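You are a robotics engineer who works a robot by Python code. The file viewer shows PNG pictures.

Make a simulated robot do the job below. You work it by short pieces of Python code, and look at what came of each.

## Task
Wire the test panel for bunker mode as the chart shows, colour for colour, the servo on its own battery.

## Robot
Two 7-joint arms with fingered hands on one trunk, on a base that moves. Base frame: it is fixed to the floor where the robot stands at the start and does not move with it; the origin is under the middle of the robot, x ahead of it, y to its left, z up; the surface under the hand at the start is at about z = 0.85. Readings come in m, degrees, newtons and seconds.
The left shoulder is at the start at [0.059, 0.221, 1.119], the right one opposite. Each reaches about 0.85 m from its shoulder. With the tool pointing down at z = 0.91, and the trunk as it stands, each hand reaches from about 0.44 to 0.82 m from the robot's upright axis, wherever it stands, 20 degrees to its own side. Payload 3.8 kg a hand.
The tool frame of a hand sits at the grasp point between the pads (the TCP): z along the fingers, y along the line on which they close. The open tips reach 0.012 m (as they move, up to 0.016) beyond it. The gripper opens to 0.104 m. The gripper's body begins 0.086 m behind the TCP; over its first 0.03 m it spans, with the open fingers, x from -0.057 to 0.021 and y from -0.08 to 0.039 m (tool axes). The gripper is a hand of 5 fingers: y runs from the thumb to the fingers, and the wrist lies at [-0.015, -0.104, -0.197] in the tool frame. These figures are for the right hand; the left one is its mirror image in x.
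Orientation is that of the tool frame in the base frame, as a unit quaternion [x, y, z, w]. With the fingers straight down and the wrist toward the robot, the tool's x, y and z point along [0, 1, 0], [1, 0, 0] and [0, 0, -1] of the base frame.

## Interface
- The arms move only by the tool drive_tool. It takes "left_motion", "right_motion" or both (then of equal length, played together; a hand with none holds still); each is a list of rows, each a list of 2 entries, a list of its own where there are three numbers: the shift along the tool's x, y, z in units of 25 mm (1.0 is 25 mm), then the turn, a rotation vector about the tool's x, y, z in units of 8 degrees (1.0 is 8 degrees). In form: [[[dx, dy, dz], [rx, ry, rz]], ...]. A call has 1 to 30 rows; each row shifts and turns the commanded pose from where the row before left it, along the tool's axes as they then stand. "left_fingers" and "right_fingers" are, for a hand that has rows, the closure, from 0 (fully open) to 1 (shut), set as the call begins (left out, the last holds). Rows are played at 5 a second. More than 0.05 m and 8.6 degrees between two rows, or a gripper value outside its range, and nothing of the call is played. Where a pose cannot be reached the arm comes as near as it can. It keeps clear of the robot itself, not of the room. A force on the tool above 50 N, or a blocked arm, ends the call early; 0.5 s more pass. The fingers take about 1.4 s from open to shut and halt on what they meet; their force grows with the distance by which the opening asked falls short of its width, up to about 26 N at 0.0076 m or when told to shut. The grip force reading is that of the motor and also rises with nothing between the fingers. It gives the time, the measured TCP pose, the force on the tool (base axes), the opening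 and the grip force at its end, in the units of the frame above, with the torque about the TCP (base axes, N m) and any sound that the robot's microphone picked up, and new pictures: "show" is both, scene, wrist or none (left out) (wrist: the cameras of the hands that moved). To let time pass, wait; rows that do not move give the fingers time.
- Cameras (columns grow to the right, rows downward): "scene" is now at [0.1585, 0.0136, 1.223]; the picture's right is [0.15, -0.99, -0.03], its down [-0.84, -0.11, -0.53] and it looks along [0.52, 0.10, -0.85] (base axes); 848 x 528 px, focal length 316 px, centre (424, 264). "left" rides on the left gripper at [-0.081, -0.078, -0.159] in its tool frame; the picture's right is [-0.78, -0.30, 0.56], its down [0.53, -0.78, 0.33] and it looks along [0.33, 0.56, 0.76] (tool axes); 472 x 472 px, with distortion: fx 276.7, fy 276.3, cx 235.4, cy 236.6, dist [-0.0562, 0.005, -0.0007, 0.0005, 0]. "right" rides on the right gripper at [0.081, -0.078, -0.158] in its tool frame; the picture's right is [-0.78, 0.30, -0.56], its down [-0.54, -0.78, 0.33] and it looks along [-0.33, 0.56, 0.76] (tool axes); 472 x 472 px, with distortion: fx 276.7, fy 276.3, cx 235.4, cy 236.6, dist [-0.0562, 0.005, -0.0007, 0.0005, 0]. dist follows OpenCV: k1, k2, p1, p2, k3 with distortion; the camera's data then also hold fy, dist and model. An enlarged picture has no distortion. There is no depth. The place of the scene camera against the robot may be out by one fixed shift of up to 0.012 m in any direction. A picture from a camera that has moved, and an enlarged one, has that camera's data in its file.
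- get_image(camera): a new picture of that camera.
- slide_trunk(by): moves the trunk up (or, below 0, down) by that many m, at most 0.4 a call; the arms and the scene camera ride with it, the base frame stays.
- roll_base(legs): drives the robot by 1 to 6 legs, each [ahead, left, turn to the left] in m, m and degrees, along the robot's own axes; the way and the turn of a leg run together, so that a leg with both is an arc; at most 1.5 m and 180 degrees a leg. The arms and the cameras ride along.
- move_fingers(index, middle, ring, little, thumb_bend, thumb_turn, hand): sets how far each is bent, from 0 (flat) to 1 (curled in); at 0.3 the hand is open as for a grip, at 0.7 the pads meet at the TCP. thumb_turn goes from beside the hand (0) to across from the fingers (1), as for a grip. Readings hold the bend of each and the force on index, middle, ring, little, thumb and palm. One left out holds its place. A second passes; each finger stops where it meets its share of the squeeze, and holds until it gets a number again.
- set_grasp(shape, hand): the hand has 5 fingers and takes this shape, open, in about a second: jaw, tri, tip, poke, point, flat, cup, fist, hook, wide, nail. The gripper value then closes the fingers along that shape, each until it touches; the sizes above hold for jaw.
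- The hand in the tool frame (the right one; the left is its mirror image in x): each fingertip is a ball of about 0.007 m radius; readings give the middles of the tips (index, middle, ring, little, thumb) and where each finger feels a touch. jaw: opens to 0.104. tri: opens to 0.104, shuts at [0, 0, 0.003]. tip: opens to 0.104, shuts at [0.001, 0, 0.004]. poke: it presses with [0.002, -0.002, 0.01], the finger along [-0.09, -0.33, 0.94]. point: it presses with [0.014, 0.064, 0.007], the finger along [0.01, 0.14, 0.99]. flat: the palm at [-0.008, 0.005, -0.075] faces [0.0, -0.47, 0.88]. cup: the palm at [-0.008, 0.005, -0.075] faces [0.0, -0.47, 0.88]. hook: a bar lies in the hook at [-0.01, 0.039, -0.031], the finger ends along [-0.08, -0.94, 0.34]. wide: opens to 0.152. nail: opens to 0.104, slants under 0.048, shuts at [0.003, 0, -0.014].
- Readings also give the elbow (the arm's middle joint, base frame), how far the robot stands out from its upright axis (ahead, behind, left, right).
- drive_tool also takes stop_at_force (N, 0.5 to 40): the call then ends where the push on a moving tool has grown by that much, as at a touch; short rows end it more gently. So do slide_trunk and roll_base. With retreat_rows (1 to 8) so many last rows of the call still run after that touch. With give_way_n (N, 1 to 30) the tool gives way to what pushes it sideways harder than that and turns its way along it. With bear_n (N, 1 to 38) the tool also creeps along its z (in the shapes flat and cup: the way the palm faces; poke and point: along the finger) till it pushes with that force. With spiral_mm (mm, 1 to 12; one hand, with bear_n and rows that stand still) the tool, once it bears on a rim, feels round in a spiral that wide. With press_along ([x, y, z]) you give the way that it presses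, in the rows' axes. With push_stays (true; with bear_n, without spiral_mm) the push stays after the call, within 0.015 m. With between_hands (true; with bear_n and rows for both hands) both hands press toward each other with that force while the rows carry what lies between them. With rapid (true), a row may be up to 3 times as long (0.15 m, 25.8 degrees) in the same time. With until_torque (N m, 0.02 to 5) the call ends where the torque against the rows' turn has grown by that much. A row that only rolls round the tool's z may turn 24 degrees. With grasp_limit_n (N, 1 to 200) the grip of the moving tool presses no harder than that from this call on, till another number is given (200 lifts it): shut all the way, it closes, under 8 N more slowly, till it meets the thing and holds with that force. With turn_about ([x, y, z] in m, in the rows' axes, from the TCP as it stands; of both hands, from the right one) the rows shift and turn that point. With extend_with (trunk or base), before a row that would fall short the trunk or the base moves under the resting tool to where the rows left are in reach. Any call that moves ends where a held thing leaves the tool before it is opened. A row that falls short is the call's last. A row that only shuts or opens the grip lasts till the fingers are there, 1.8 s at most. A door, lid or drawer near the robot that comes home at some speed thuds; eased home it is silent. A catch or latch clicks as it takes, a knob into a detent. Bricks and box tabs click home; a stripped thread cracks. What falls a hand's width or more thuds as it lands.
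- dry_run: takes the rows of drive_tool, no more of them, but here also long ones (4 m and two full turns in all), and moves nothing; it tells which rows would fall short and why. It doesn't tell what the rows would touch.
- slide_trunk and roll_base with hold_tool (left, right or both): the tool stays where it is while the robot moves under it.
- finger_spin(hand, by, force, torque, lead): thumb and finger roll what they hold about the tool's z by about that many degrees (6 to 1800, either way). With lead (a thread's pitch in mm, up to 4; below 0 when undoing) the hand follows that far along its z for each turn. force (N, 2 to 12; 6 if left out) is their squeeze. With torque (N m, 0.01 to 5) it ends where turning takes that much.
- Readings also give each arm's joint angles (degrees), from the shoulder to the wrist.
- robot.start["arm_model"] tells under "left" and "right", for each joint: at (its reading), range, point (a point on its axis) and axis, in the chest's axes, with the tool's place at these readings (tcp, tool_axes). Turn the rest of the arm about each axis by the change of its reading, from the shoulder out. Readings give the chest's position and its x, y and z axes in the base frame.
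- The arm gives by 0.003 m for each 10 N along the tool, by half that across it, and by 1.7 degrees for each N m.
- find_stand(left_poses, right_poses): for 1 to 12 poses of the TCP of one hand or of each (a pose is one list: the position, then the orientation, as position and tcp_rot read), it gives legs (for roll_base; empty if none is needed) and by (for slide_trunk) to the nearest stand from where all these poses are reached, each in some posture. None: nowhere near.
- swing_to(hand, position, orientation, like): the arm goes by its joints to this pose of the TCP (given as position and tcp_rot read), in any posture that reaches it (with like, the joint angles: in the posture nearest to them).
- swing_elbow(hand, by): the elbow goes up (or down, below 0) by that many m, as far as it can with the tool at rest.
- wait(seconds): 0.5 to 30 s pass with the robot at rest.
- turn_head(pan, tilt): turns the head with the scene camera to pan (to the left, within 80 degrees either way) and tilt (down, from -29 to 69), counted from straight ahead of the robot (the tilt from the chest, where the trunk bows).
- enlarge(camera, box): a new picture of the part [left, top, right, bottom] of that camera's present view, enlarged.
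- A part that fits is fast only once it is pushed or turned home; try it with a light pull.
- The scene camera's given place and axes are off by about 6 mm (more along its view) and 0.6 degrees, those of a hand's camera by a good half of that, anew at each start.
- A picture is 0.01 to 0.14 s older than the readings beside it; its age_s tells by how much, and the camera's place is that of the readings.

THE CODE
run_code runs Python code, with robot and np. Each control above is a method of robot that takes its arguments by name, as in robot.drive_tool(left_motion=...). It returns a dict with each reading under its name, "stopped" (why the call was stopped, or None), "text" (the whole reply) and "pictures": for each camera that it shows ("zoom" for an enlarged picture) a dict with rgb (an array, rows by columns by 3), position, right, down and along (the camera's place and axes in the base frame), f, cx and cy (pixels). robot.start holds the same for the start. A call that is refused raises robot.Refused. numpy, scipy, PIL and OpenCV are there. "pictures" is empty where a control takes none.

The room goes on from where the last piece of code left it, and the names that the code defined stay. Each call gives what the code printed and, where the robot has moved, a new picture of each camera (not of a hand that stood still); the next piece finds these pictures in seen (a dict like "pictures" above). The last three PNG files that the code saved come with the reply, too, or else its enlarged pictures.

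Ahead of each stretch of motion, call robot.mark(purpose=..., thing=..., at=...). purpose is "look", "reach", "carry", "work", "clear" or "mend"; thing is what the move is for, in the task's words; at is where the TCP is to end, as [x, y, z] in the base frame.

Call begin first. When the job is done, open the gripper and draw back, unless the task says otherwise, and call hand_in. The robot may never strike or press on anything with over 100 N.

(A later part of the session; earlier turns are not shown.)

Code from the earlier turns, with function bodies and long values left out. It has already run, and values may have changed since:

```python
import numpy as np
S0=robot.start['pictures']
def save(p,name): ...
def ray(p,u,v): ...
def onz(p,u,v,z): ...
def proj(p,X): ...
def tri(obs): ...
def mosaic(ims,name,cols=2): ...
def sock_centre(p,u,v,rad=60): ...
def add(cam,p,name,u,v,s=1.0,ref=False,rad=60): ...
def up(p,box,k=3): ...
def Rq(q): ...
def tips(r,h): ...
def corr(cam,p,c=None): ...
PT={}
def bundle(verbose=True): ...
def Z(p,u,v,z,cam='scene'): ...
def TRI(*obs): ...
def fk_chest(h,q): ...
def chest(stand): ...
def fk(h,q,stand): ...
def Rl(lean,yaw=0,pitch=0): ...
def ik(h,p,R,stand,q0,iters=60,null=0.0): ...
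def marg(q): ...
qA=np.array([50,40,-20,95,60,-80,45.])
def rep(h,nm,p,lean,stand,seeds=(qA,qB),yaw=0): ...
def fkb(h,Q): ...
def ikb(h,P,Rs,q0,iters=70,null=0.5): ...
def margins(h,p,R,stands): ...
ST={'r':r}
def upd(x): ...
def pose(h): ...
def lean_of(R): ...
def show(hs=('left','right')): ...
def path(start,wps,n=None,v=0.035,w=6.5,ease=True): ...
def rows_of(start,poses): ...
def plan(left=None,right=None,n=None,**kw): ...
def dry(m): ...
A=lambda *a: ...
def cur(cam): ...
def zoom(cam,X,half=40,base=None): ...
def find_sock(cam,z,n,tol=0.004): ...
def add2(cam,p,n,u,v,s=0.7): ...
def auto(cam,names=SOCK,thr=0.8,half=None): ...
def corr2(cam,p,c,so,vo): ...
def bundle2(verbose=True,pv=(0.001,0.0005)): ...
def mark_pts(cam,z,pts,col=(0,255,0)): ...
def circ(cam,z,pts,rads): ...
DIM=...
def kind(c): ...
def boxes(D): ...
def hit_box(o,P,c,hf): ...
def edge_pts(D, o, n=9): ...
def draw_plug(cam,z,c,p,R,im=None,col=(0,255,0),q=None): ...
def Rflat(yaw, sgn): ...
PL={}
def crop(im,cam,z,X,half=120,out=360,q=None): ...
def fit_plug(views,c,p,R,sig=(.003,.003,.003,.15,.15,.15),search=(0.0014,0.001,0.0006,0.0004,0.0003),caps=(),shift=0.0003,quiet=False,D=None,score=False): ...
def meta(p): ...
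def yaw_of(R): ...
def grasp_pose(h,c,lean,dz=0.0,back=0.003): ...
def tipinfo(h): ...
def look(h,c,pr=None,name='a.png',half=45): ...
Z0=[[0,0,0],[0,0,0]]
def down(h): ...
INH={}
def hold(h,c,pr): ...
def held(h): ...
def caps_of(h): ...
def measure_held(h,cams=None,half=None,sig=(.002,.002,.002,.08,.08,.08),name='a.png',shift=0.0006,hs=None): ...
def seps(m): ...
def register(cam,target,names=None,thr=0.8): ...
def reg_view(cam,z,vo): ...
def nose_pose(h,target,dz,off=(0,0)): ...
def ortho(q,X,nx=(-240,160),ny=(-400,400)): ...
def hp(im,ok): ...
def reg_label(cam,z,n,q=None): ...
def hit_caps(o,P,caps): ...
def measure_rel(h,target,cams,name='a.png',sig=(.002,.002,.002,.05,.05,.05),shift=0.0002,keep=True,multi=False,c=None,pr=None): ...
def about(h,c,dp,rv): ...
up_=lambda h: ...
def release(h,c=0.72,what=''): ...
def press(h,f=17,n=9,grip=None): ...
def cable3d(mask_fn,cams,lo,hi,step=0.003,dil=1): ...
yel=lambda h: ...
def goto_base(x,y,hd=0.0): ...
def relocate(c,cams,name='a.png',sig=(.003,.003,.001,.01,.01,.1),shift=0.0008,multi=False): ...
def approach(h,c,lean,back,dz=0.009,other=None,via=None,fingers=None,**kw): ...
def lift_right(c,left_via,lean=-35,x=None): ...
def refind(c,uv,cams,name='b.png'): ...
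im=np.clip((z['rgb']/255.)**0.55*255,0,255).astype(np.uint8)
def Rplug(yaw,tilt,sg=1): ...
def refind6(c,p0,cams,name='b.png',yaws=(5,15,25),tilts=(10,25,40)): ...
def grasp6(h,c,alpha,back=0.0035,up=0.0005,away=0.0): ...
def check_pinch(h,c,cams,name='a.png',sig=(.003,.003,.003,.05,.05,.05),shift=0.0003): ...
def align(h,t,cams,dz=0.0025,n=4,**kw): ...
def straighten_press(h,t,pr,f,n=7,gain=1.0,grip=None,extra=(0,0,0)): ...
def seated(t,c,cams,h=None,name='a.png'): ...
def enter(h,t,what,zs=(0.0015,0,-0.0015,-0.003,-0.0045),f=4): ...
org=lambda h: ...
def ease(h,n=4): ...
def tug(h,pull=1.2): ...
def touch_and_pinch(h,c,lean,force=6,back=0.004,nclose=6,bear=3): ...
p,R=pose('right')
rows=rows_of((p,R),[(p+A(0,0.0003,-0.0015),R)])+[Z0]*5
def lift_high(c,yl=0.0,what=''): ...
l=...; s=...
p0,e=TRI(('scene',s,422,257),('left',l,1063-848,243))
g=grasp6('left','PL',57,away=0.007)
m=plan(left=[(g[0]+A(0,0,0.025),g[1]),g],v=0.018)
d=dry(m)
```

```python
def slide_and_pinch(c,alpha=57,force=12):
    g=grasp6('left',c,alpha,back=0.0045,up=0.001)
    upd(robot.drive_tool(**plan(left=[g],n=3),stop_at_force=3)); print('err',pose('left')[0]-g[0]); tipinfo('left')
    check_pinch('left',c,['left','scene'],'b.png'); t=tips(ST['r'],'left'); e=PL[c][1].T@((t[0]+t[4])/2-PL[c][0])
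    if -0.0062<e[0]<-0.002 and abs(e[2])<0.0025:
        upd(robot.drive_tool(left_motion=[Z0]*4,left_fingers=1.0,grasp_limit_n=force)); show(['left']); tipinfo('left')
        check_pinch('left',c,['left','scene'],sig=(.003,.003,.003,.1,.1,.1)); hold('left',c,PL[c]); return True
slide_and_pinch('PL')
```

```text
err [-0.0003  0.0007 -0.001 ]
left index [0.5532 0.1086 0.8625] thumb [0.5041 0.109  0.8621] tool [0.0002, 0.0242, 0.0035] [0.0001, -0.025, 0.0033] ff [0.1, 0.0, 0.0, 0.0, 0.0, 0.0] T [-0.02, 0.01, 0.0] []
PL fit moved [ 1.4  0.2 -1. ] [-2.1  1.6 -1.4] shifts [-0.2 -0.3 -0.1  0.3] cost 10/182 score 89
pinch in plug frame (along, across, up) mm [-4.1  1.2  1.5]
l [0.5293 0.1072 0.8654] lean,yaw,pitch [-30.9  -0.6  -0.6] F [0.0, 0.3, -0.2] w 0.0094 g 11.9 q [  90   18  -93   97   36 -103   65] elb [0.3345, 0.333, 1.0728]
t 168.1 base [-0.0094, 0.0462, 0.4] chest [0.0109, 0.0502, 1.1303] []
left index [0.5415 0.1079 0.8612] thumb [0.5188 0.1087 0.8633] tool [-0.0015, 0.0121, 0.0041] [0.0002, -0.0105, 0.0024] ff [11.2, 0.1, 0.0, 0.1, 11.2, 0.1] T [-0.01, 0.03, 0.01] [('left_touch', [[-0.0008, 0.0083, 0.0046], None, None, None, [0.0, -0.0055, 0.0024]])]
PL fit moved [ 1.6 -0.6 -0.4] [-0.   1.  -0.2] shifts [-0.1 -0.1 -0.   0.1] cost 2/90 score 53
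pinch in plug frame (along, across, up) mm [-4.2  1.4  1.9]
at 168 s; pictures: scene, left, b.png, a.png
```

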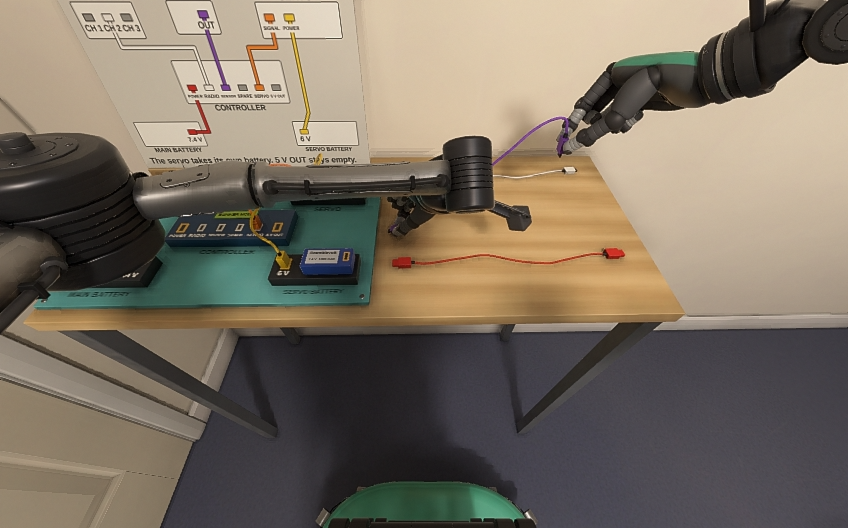

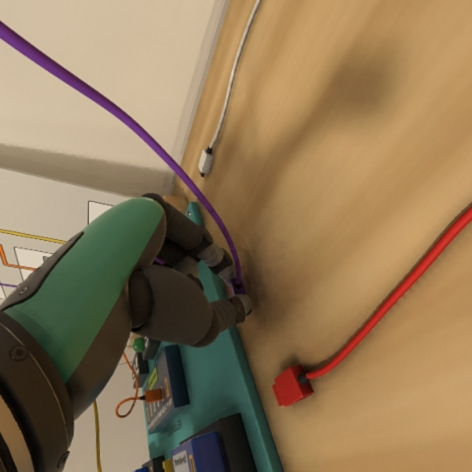

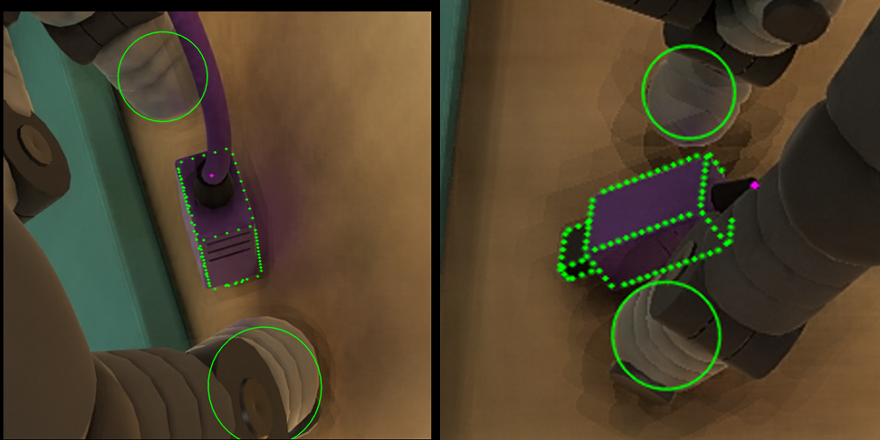

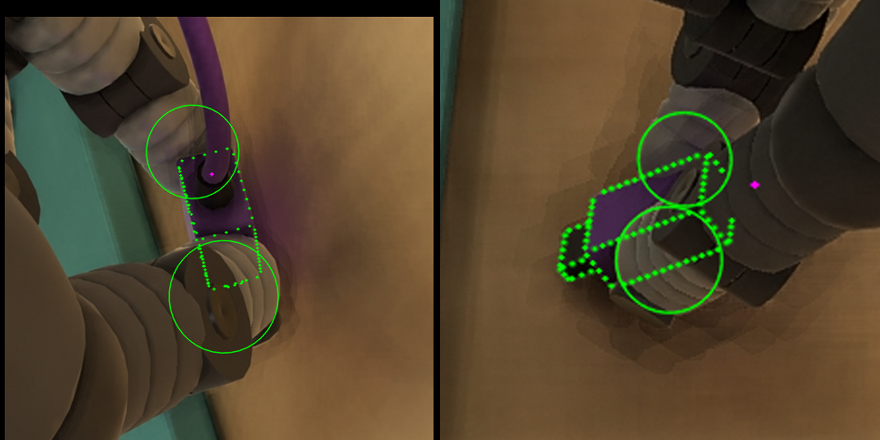

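```python
sc=cur('scene')
print([Z(sc,u,v,0) for u,v in [(240,338),(214,420),(207,437),(160,527)]])
Rt=Rl(-52.1,5.3); Lc=dict(meta(S0['left'])); Rt0=Rq(robot.start['left_tcp_rot']); p00=np.array(robot.start['left_position'])
for k in('right','down','along'): Lc[k]=Rt@Rt0.T@S0['left'][k]
Lc['position']=A(0.4085,0.0812,0.8705)+Rt@Rt0.T@(S0['left']['position']-p00)
for u,v in [(162,441),(212,428),(180,440),(186,470),(100,447)]:
    o,d=ray(corr('left',Lc),u,v); print((u,v),[np.round(o+d*(y-o[1])/d[1],3) for y in (0.78,0.84)])
import os; print(sorted(os.listdir('.'))[-8:])
for st in [(0,0.16,0,0),(0,0.19,0,0),(-0.02,0.2,0,0)]:
    for h,n,ln,off in [('left','SENSOR',33,A(0,0.04,0.015)),('right','OUT',-40,A(0,0,0.015)),('right','OUT',-40,A(0,0.03,0.12)),('left','OUT',38,A(-0.08,0.16,0.11))]:
        rep(h,n,PT[n]+off,ln,st,seeds=(qA,) if h=='left' else (A(95,0,-94,80,-135,55,-65),))
```

```text
[array([0.7351, 0.8379, 0.    ]), array([0.4181, 0.8135, 0.    ]), array([0.3638, 0.8149, 0.    ]), array([0.123 , 0.8509, 0.    ])]
(162, 441) [array([0.29 , 0.78 , 1.063]), array([0.286, 0.84 , 1.074])]
(212, 428) [array([0.282, 0.78 , 0.929]), array([0.277, 0.84 , 0.931])]
(180, 440) [array([0.279, 0.78 , 1.017]), array([0.275, 0.84 , 1.025])]
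(186, 470) [array([0.211, 0.78 , 1.016]), array([0.202, 0.84 , 1.024])]
(100, 447) [array([0.321, 0.78 , 1.22 ]), array([0.319, 0.84 , 1.241])]
['.new', '.shown', 'a.png', 'b.png', 'c.png', 'now.json', 'pics', 'printed.txt']
l SENSOR 33 (0, 0.16, 0, 0) err 0.000 m 30 [ 13  64  -1 114  79 -55  31] elb [0.1  0.65 0.99]
r OUT -40 (0, 0.16, 0, 0) err 0.000 m 23 [  95    0  -98   66 -126   36  -80] elb [ 0.35 -0.03  1.09]
r OUT -40 (0, 0.16, 0, 0) err 0.000 m 18 [ 106   -5  -95   61 -112   43  -87] elb [ 0.35 -0.01  1.15]
l OUT 38 (0, 0.16, 0, 0) err 0.000 m 44 [ 28  67   4  91  99 -71  14] elb [0.12 0.65 1.02]
l SENSOR 33 (0, 0.19, 0, 0) err 0.000 m 28 [ 18  64  -8 116  75 -54  37] elb [0.11 0.67 0.99]
r OUT -40 (0, 0.19, 0, 0) err 0.000 m 29 [  94    6  -97   72 -128   37  -80] elb [ 0.35 -0.03  1.09]
r OUT -40 (0, 0.19, 0, 0) err 0.000 m 25 [ 106    2  -95   68 -113   43  -86] elb [ 0.35 -0.01  1.15]
l OUT 38 (0, 0.19, 0, 0) err 0.000 m 46 [ 27  67   3  96  97 -69  19] elb [0.12 0.68 1.02]
l SENSOR 33 (-0.02, 0.2, 0, 0) err 0.000 m 31 [ 26  61 -15 113  73 -56  38] elb [0.11 0.68 0.99]
r OUT -40 (-0.02, 0.2, 0, 0) err 0.000 m 29 [  94    6  -97   67 -123   35  -86] elb [ 0.33 -0.02  1.09]
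r OUT -40 (-0.02, 0.2, 0, 0) err 0.000 m 24 [ 105    1  -94   64 -110   42  -92] elb [0.33 0.   1.14]
l OUT 38 (-0.02, 0.2, 0, 0) err 0.000 m 46 [ 36  65  -6  93  95 -69  19] elb [0.12 0.69 1.02]
at 168 s; pictures: none, as the robot has not moved
```

```python
p,R=pose('left'); pr_,Rr=pose('right'); g=nose_pose('left','SENSOR',0.008); print(lean_of(g[1]))
robot.mark(purpose='carry',thing='purple cable to controller SENSOR',at=g[0].tolist())
m=plan(left=[(p+A(0,0.002,0.035),R),(A(0.52,0.165,1.01),Rl(3,0)),(A(0.51,0.31,1.04),g[1])],
       right=[(A(0.53,-0.10,1.03),Rr),(A(0.52,-0.025,1.045),Rl(-37,2)),(A(0.50,0.12,1.05),Rl(-39,1))],n=14); d=dry(m); print(seps(m))
if 'every row' in d['text']:
    upd(robot.drive_tool(**m,left_fingers=1.0,right_fingers=1.0,grasp_limit_n=14)); show(); tipinfo('right')
    if not ST['r']['stopped']: goto_base(0.0,0.14)
```

```text
[30.7  4.3  0.1]
14 rows: every row is in reach
left fingertips at the last pose, as now bent (base frame): [[0.52, 0.307, 1.037], [0.502, 0.345, 1.085], [0.498, 0.363, 1.082], [0.497, 0.376, 1.08], [0.497, 0.307, 1.037]]
right fingertips at the last pose, as now bent (base frame): [[0.511, 0.125, 1.048], [0.495, 0.081, 1.087], [0.494, 0.063, 1.083], [0.493, 0.05, 1.08], [0.487, 0.123, 1.049]]
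[0.257 0.238 0.216 0.195 0.176 0.16  0.148 0.138 0.134 0.137 0.147 0.161 0.174 0.18 ]
l [0.509  0.31   1.0395] lean,yaw,pitch [30.9  4.3 -0.2] F [0.1, 0.5, 0.0] w 0.0079 g 14.4 q [ 75  82 -50 115  92 -58  47] elb [0.1105, 0.5611, 1.1141]
r [0.5005 0.1215 1.0517] lean,yaw,pitch [-39.4   1.   -0.1] F [0.1, -0.4, 0.4] w 0.0045 g 7.1 q [ 118   39  -97  115 -112   48  -77] elb [0.2847, -0.3287, 1.1972]
t 171.3 base [-0.0094, 0.0462, 0.4] chest [0.0112, 0.0515, 1.1295] []
right index [0.511  0.1259 1.0479] thumb [0.488  0.1239 1.0494] tool [0.0008, 0.0106, 0.0056] [0.0006, -0.0125, 0.0034] ff [7.0, 0.0, 0.1, 0.0, 7.0, 0.0] T [0.0, 0.02, -0.01] [('right_touch', [[0.001, 0.0072, 0.0051], None, None, None, [0.0002, -0.0062, 0.0047]])]
l [0.5192 0.4066 1.0394] lean,yaw,pitch [30.8  4.2 -0.1] F [0.2, -0.6, 0.5] w 0.0075 g 14.2 q [ 75  82 -50 115  92 -58  47] elb [0.1201, 0.6585, 1.115]
r [0.5107 0.2162 1.0511] lean,yaw,pitch [-39.4   0.9  -0.1] F [0.4, -0.1, -0.4] w 0.0065 g 5.6 q [ 118   39  -97  115 -112   48  -77] elb [0.2939, -0.2311, 1.1973]
t 173.3 base [0.003, 0.1497, 0.4] chest [0.0194, 0.1481, 1.1312] []
at 173 s; pictures: scene, right, left
```

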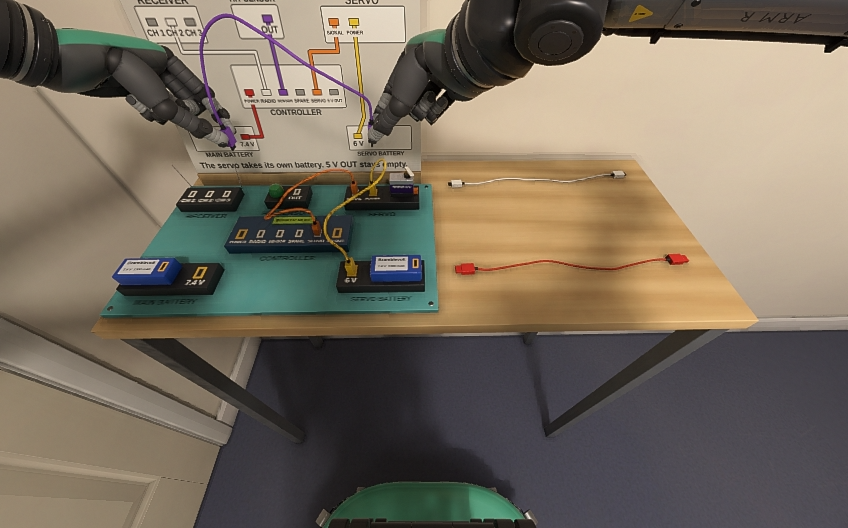

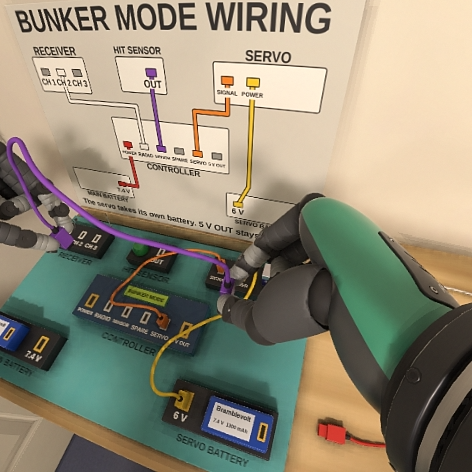

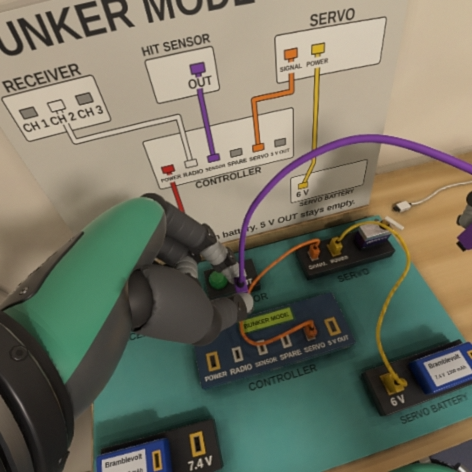

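```python
print(ST['r']['stands out'])
free=['POWER','RADIO','SPARE','V5','CH1','CH2','CH3','OUT','V74','SENSOR']
auto('scene',free); auto('left',free); auto('right',free); bundle2()
vs=measure_held('left',['left','scene','right'],sig=(.003,.003,.003,.1,.1,.1),shift=0.001)
def loop_report(mask,cams,lo,hi,key=0):
    C=cable3d(mask,cams,lo,hi,0.002,3); out=[]
    while len(C):
        c=C[0]; d=np.linalg.norm(C-c,axis=1)<0.012; out.append(np.median(C[d],0)); C=C[~d]
    print(np.round(np.array(out),3).tolist())
loop_report(org,['scene','right','left'],(0.48,0.33,0.88),(0.63,0.46,0.97))
```

```text
[0.557, 0.339, 0.575, 0.442]
scene {'POWER': (0.9, [-0.1, -0.5]), 'RADIO': (0.93, [-0.1, -0.5]), 'SPARE': (0.93, [-0.1, -0.4]), 'V5': (0.89, [-0.1, -0.3]), 'CH1': (0.94, [-0.2, -0.7]), 'CH2': (0.94, [-0.2, -0.7]), 'CH3': (0.93, [-0.2, -0.6]), 'OUT': (0.92, [-0.2, -0.5]), 'V74': (0.89, [0.0, -0.5]), 'SENSOR': (0.93, [-0.1, -0.5])}
left {'POWER': (0.9, [-0.7, 0.3]), 'RADIO': (0.93, [-0.8, 0.5]), 'SPARE': (0.81, [-0.7, 0.8]), 'V5': (0.9, [-0.8, 1.1]), 'V74': (0.9, [-0.3, 0.4])}
right {'POWER': (0.9, [-0.6, -1.5]), 'RADIO': (0.81, [-0.6, -1.4]), 'SPARE': (0.91, [-0.6, -1.1]), 'CH2': (0.93, [-0.9, -1.6]), 'CH3': (0.92, [-0.9, -1.5]), 'V74': (0.88, [-0.3, -1.5])}
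scene [ 0.36  0.13 -0.26] [-4.1  6.2 -8.   4.7  8.  -2.4]
left [-0.04 -0.17 -0.04] [ 3.2 -4.  -5.6  0.   0.   0. ]
right [-0.04 -0.54 -0.36] [-0.5 -3.3 -6.8  0.  -0.  -0. ]
cost 35 of 546 stands {0: [-0.0, 0.0, -0.0], 1: [-0.33, -0.07, -0.01], 2: [0.63, -0.21, 0.01], 3: [0.19, -0.1, 0.01]} pitch 0.03004 z 0.8770936320294206
view offs max [0.09 0.06 0.03 0.34 1.48 0.69] []
PL fit moved [-1.3 -2.8  1.3] [ 0.6 -0.3 -4. ] shifts [-1.3  0.1  0.5 -0.2  0.8  0.3] cost 12/193 score 109
plug [0.5204 0.3997 1.034 ] axis [ 0.01    0.009  -0.9999] wide [-0.9988  0.047  -0.0096] nose [0.5206 0.3999 1.0178] in tool [-0.0032  0.0007  0.0082]
[[0.496, 0.348, 0.964], [0.502, 0.357, 0.951], [0.502, 0.37, 0.94], [0.504, 0.378, 0.93], [0.506, 0.388, 0.92], [0.51, 0.332, 0.89], [0.508, 0.356, 0.93], [0.51, 0.34, 0.93], [0.508, 0.364, 0.924], [0.51, 0.396, 0.912], [0.512, 0.346, 0.926], [0.514, 0.334, 0.92], [0.518, 0.332, 0.884], [0.516, 0.332, 0.906], [0.518, 0.402, 0.904], [0.522, 0.338, 0.886], [0.518, 0.337, 0.914], [0.524, 0.34, 0.88], [0.526, 0.408, 0.898], [0.536, 0.408, 0.894], [0.542, 0.408, 0.889], [0.574, 0.384, 0.91], [0.58, 0.376, 0.914], [0.58, 0.384, 0.904], [0.586, 0.368, 0.914], [0.585, 0.378, 0.906], [0.59, 0.356, 0.924], [0.594, 0.348, 0.924], [0.594, 0.352, 0.916], [0.592, 0.369, 0.908]]
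at 173 s; pictures: a.png
```

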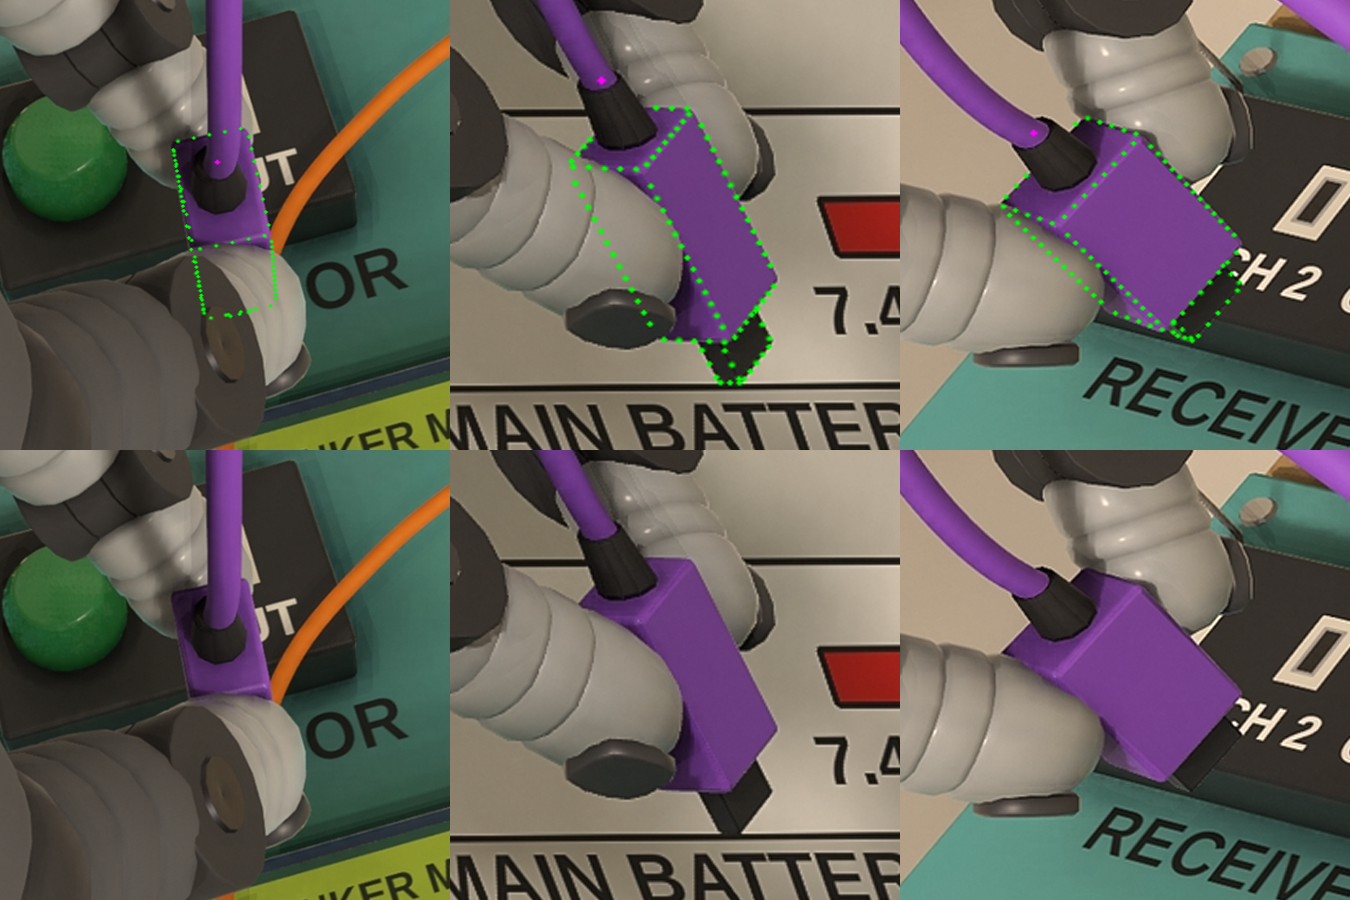

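```python
import inspect
names=[k for k,v in globals().items() if callable(v) and getattr(v,'__module__',None) in ('__main__',None,'builtins') and not k.startswith('_')]
print(names)
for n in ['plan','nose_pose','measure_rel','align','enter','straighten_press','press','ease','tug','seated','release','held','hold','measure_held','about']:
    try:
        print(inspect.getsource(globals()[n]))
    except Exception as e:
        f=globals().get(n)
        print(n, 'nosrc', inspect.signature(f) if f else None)
```

```text
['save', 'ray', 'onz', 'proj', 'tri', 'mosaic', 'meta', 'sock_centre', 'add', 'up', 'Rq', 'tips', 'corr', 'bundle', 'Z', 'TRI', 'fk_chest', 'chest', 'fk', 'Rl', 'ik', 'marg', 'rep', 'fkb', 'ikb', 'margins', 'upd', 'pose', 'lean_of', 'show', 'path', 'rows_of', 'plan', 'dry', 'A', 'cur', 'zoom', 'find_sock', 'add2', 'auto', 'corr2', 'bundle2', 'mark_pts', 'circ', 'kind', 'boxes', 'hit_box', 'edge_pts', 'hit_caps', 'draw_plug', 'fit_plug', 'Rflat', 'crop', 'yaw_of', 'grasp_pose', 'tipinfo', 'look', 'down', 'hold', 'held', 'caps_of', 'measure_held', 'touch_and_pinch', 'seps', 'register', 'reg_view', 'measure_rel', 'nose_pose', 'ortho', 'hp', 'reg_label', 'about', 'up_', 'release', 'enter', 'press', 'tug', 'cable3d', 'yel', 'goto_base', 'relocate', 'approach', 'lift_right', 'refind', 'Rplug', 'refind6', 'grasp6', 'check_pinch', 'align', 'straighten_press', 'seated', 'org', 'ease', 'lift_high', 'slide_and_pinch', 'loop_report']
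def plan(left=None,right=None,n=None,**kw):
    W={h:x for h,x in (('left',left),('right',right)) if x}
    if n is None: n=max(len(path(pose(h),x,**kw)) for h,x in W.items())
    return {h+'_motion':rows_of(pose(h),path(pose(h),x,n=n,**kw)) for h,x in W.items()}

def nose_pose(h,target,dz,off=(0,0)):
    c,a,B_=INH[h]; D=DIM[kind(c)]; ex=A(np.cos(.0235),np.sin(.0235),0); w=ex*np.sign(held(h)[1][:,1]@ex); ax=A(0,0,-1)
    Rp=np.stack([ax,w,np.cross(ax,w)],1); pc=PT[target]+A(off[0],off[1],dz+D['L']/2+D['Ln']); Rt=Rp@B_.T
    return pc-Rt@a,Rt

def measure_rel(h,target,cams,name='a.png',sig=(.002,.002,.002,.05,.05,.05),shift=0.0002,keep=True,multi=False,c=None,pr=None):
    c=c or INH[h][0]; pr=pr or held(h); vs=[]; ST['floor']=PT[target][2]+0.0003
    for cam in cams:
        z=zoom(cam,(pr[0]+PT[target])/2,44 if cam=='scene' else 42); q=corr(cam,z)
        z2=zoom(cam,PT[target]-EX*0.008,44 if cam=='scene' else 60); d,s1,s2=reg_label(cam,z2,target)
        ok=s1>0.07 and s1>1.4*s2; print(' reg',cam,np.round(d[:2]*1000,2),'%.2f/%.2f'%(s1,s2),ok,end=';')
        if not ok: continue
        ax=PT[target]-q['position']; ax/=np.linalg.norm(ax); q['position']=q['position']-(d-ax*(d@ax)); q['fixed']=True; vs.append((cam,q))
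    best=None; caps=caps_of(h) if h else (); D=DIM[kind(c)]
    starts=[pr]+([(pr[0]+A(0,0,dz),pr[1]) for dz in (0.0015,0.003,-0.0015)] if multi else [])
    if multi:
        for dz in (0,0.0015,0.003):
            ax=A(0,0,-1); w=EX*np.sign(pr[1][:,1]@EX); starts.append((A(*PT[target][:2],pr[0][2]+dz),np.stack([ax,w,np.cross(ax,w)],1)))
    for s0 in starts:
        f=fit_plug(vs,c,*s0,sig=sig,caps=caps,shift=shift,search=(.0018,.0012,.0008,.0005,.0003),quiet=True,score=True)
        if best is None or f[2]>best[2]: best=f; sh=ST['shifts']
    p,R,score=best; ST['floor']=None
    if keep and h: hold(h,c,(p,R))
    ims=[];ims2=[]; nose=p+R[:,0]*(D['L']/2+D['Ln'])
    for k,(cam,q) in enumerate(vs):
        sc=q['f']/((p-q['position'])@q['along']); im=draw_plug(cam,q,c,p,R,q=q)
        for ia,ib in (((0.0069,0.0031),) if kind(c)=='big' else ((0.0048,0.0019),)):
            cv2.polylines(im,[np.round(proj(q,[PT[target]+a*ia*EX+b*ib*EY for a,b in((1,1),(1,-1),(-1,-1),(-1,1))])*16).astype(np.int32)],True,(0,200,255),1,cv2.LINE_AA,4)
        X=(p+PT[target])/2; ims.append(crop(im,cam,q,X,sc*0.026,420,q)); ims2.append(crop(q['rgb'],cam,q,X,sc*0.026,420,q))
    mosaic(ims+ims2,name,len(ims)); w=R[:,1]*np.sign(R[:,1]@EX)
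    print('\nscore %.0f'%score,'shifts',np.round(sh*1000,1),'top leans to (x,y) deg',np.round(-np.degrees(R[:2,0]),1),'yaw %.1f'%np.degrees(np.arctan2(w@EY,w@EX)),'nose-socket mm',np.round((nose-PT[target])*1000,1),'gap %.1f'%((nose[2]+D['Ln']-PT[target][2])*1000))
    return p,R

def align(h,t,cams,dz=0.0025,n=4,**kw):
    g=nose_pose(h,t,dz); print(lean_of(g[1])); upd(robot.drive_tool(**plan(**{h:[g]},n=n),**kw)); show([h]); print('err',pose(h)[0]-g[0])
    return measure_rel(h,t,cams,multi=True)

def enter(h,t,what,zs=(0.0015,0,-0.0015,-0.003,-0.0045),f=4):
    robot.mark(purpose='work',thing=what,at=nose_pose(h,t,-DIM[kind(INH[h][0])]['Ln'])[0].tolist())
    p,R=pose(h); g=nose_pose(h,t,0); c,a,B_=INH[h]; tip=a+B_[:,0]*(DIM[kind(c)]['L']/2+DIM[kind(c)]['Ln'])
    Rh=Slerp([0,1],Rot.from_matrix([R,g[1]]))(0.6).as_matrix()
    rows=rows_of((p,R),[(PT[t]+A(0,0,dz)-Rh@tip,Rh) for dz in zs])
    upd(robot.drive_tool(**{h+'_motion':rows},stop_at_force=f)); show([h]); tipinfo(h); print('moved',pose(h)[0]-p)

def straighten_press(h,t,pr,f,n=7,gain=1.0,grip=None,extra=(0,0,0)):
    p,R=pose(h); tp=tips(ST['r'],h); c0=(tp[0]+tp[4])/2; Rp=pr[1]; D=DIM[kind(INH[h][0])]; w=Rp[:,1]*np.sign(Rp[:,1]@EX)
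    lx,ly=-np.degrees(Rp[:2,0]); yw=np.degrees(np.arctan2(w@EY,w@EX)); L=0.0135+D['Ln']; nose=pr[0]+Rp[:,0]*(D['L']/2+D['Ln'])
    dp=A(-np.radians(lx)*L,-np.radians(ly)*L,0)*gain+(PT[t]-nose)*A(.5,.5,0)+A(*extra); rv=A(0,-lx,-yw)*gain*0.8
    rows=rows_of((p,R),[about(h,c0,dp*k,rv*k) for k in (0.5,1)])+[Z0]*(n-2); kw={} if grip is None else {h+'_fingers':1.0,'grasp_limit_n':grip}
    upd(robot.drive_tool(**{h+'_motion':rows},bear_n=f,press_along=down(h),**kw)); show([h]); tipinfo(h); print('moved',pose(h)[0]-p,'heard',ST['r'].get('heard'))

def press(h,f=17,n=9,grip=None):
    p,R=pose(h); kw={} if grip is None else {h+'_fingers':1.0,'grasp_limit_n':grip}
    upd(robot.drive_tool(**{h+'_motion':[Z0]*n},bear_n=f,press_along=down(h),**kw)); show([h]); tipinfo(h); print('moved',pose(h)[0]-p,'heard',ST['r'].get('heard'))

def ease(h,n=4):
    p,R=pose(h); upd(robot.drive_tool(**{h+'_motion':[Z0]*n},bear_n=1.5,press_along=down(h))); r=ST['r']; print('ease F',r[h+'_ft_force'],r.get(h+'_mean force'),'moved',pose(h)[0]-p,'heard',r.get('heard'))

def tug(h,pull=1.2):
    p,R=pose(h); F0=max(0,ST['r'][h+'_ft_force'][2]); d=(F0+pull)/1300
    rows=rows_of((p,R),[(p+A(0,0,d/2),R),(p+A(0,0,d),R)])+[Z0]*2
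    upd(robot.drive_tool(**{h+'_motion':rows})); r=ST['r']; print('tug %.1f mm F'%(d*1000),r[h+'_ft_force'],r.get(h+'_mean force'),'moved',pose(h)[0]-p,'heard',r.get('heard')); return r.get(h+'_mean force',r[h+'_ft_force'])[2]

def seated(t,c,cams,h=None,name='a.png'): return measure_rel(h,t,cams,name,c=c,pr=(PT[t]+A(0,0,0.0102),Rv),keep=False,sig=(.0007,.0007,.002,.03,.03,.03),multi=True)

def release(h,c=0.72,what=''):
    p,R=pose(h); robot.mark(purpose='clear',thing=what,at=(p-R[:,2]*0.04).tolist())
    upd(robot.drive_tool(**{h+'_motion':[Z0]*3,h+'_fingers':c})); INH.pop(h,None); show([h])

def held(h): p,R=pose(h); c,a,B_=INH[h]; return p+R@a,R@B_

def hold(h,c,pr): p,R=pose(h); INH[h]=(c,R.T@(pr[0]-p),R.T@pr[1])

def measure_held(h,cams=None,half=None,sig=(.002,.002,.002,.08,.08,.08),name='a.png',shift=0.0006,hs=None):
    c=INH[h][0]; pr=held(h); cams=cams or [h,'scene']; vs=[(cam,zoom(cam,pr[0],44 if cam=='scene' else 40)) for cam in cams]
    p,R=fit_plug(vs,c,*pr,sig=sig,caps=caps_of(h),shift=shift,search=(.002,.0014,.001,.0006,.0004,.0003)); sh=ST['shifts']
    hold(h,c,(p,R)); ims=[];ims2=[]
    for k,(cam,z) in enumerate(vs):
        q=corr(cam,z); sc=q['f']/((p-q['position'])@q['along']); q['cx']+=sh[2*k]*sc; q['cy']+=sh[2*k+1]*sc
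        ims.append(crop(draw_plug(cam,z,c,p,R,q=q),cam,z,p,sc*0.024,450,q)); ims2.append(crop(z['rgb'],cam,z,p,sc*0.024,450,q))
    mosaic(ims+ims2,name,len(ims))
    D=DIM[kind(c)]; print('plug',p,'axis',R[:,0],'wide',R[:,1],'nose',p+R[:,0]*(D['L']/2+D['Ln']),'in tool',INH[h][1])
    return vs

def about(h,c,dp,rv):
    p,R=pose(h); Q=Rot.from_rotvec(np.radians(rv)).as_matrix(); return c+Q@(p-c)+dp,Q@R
at 173 s; pictures: none, as the robot has not moved
```

```python
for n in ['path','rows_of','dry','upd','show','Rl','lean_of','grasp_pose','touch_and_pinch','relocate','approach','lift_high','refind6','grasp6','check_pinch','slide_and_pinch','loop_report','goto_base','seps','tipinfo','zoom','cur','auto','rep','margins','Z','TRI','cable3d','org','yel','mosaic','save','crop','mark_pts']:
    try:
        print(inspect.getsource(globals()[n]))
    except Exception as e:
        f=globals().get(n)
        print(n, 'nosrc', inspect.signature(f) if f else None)
print(DIM, INH)
show(['left','right'])
im=robot.get_image(camera='scene')['pictures']['scene']; save(im['rgb'],'s.png')
```

```text
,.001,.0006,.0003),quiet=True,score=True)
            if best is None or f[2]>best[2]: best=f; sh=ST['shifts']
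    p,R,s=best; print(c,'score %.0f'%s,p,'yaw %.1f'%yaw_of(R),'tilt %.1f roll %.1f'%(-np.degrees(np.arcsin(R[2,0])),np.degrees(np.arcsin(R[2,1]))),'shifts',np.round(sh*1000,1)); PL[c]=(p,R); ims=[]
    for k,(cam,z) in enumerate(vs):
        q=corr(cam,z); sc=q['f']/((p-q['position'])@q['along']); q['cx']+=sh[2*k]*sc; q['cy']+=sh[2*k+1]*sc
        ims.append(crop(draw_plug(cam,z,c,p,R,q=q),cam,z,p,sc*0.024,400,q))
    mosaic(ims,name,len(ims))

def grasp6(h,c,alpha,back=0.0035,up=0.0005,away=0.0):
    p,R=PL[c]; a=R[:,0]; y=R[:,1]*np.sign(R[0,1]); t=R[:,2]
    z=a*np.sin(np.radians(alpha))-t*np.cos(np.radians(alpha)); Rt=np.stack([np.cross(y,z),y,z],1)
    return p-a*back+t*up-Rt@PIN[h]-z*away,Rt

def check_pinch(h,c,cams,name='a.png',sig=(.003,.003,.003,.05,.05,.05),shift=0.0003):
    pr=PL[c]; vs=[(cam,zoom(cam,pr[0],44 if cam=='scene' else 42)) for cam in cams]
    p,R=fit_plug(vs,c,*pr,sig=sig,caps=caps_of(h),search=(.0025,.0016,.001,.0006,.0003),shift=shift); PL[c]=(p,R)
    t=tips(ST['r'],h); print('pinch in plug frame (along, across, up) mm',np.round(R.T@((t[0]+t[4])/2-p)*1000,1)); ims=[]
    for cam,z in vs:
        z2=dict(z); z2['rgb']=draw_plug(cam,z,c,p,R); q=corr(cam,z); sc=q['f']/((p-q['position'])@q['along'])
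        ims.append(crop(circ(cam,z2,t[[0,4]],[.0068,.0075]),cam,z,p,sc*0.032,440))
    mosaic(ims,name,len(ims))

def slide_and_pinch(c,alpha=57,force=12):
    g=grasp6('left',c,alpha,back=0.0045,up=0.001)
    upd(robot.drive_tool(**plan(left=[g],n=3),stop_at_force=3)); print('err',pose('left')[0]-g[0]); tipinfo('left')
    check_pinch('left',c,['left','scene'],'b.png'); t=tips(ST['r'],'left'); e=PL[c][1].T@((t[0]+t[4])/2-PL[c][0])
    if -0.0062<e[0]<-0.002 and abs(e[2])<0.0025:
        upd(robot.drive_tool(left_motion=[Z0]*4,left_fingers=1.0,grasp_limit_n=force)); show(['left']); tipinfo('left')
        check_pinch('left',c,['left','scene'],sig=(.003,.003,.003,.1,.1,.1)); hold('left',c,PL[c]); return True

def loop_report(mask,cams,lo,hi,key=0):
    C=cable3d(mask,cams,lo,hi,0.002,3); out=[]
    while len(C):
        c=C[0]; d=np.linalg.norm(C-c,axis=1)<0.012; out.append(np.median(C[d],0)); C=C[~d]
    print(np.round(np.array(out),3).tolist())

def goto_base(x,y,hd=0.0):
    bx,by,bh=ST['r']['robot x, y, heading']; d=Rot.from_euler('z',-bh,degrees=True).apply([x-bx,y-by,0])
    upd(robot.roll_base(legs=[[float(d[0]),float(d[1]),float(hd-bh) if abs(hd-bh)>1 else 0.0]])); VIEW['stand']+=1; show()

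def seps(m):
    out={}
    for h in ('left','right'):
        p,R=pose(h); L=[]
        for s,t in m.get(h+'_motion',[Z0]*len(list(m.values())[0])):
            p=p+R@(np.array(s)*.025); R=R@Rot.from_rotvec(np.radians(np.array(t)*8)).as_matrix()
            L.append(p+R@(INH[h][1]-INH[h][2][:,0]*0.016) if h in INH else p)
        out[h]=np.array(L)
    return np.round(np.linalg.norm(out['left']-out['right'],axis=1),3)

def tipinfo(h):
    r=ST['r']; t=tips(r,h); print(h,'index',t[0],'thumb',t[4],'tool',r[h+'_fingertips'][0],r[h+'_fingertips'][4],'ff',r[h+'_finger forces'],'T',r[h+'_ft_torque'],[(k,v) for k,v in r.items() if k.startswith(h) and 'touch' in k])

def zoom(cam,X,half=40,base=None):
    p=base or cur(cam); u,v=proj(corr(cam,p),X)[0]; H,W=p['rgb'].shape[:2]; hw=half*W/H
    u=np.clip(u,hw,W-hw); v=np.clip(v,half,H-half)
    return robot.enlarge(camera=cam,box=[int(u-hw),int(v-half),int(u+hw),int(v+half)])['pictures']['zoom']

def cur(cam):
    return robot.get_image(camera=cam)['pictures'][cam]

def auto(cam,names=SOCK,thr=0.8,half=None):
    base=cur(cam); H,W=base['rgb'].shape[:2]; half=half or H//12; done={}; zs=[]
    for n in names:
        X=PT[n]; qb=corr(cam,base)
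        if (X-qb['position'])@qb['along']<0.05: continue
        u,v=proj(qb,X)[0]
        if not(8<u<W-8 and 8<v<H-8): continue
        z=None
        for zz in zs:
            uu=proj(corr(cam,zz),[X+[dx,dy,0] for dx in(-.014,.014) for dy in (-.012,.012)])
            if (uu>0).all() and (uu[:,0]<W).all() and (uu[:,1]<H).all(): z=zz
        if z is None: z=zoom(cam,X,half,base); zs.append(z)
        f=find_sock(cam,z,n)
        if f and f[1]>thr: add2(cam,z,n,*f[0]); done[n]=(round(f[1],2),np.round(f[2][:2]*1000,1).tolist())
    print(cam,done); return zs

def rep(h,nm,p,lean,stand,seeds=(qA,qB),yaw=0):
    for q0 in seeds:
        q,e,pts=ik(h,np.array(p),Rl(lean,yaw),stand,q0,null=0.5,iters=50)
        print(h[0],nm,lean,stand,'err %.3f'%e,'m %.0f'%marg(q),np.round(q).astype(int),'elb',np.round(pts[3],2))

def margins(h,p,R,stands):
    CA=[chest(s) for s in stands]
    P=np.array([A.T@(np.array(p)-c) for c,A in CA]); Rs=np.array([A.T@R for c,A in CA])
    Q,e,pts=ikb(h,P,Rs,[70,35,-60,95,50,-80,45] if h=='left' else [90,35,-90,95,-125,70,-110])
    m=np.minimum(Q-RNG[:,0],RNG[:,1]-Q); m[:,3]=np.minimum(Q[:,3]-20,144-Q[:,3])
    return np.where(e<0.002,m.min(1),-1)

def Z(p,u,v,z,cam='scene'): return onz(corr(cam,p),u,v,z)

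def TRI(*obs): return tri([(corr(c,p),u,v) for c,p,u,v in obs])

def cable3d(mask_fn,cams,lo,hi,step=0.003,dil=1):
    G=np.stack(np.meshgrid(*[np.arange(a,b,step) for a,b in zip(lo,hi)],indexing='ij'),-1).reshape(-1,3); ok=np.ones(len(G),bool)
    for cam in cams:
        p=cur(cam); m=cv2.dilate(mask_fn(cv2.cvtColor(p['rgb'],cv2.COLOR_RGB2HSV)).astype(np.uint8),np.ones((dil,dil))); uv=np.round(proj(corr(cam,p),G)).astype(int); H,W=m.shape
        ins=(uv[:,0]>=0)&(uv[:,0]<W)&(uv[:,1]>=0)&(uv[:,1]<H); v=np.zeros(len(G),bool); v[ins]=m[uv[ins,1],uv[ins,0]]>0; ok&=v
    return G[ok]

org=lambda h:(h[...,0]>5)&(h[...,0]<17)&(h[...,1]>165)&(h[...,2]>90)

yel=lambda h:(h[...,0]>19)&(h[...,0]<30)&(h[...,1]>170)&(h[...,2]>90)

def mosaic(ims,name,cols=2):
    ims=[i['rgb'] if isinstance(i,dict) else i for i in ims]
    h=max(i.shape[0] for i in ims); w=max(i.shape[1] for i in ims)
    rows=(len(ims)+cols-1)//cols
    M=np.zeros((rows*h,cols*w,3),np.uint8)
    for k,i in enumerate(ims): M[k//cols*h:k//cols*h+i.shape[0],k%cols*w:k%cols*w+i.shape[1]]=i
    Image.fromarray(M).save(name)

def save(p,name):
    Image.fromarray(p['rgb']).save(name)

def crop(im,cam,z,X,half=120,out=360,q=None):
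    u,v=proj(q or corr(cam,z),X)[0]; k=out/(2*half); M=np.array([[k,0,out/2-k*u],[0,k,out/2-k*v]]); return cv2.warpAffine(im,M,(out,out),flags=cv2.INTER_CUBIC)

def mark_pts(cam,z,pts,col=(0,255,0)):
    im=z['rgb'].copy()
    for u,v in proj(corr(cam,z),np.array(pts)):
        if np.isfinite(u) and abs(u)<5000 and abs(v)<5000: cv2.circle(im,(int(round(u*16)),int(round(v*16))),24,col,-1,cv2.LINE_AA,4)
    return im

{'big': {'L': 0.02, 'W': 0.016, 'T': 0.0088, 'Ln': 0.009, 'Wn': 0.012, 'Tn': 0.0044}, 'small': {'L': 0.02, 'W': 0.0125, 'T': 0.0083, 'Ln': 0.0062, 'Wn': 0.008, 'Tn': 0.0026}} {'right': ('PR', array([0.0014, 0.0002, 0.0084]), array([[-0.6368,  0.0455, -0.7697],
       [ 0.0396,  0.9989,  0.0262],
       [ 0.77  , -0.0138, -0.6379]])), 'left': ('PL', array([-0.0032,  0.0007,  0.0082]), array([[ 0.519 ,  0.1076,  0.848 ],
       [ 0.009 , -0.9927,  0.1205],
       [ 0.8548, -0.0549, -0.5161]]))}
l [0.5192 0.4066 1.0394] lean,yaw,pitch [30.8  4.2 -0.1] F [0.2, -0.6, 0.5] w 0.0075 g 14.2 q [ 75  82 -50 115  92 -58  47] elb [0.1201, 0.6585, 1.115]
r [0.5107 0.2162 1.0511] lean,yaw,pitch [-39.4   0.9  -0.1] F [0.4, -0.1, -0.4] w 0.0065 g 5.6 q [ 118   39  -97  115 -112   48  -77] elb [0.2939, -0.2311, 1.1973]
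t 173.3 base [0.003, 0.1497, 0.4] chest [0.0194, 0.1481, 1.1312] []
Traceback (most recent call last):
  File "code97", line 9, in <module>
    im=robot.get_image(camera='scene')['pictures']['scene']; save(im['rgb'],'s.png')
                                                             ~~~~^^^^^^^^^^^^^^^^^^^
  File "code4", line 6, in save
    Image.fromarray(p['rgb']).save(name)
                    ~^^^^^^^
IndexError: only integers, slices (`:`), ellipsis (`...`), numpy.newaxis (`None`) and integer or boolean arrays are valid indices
at 173 s; pictures: none, as the robot has not moved
```

```python
save(cur('scene'),'s.png'); mosaic([cur('left'),cur('right')],'w.png',2)
```

```text
at 173 s; pictures: s.png, w.png
```

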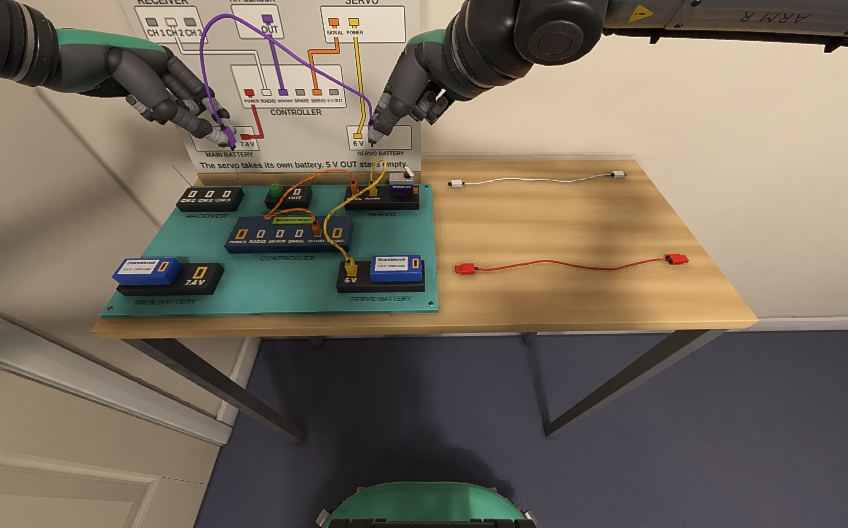

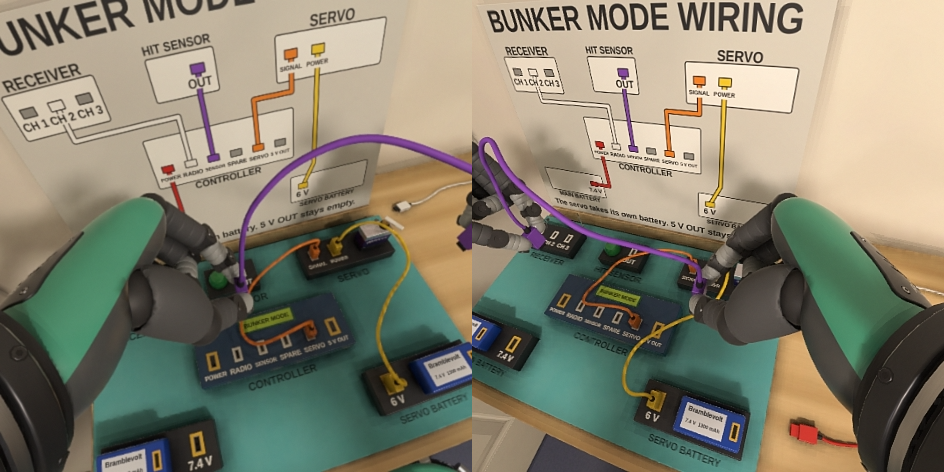

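```python
g=nose_pose('left','SENSOR',0.008); print(g[0],lean_of(g[1]))
pr_,Rr=pose('right')
m=plan(left=[(g[0]+A(0.002,0.042,0.055),g[1]),(g[0]+A(0,0.038,0.003),g[1]),(g[0]+A(0,0.02,0),g[1]),g],right=[(A(0.507,0.262,1.035),Rr)],n=14)
d=dry(m); print(seps(m))
if 'every row' in d['text']:
    robot.mark(purpose='carry',thing='purple lead to SENSOR',at=g[0].tolist())
    upd(robot.drive_tool(**m,right_fingers=1.0,left_fingers=1.0,grasp_limit_n=14)); show(); tipinfo('left'); print('err',pose('left')[0]-g[0])
    pr=measure_rel('left','SENSOR',['left','scene','right'],multi=True)
```

```text
[0.5092 0.3957 0.9066] [31.3  8.3  0.5]
14 rows: every row is in reach
left fingertips at the last pose, as now bent (base frame): [[0.521, 0.392, 0.905], [0.502, 0.432, 0.952], [0.497, 0.451, 0.95], [0.493, 0.462, 0.947], [0.499, 0.391, 0.905]]
right fingertips at the last pose, as now bent (base frame): [[0.518, 0.267, 1.033], [0.506, 0.22, 1.076], [0.504, 0.203, 1.07], [0.502, 0.191, 1.066], [0.495, 0.265, 1.033]]
[0.18  0.184 0.19  0.195 0.199 0.202 0.204 0.207 0.211 0.213 0.206 0.191 0.181 0.176]
l [0.5087 0.3952 0.9059] lean,yaw,pitch [31.2  8.1  0.4] F [0.2, 0.6, 0.0] w 0.0083 g 13.9 q [ 60  85 -59 121  73 -39  59] elb [0.1069, 0.6603, 1.1018]
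r [0.5075 0.2618 1.0347] lean,yaw,pitch [-39.4   0.9  -0.1] F [0.0, -0.2, -0.4] w 0.0063 g 6.0 q [ 115   30  -97  111 -118   49  -70] elb [0.3193, -0.1932, 1.194]
t 176.7 base [0.003, 0.1495, 0.4] chest [0.0216, 0.148, 1.1305] []
left index [0.521  0.3937 0.902 ] thumb [0.4987 0.3912 0.9043] tool [-0.0008, 0.012, 0.0049] [-0.0013, -0.0104, 0.0027] ff [14.2, 0.0, 0.0, 0.0, 14.1, 0.0] T [0.01, 0.0, -0.02] [('left_touch', [[-0.0013, 0.0087, 0.0044], None, None, None, [-0.0008, -0.006, 0.0035]])]
err [-0.0005 -0.0005 -0.0007]
 reg left [1.12 0.28] 0.40/0.12 True; reg scene [ 0.   -0.12] 0.87/0.27 True; reg right [-0.03  1.12] 0.62/0.20 True;
score 83 shifts [ 0.2 -0.2 -0.1  0.4 -0.2 -0.3] top leans to (x,y) deg [ 2.7 -2.2] yaw 4.2 nose-socket mm [-1.   2.   6.8] gap 13.0
at 177 s; pictures: scene, right, left, a.png
```

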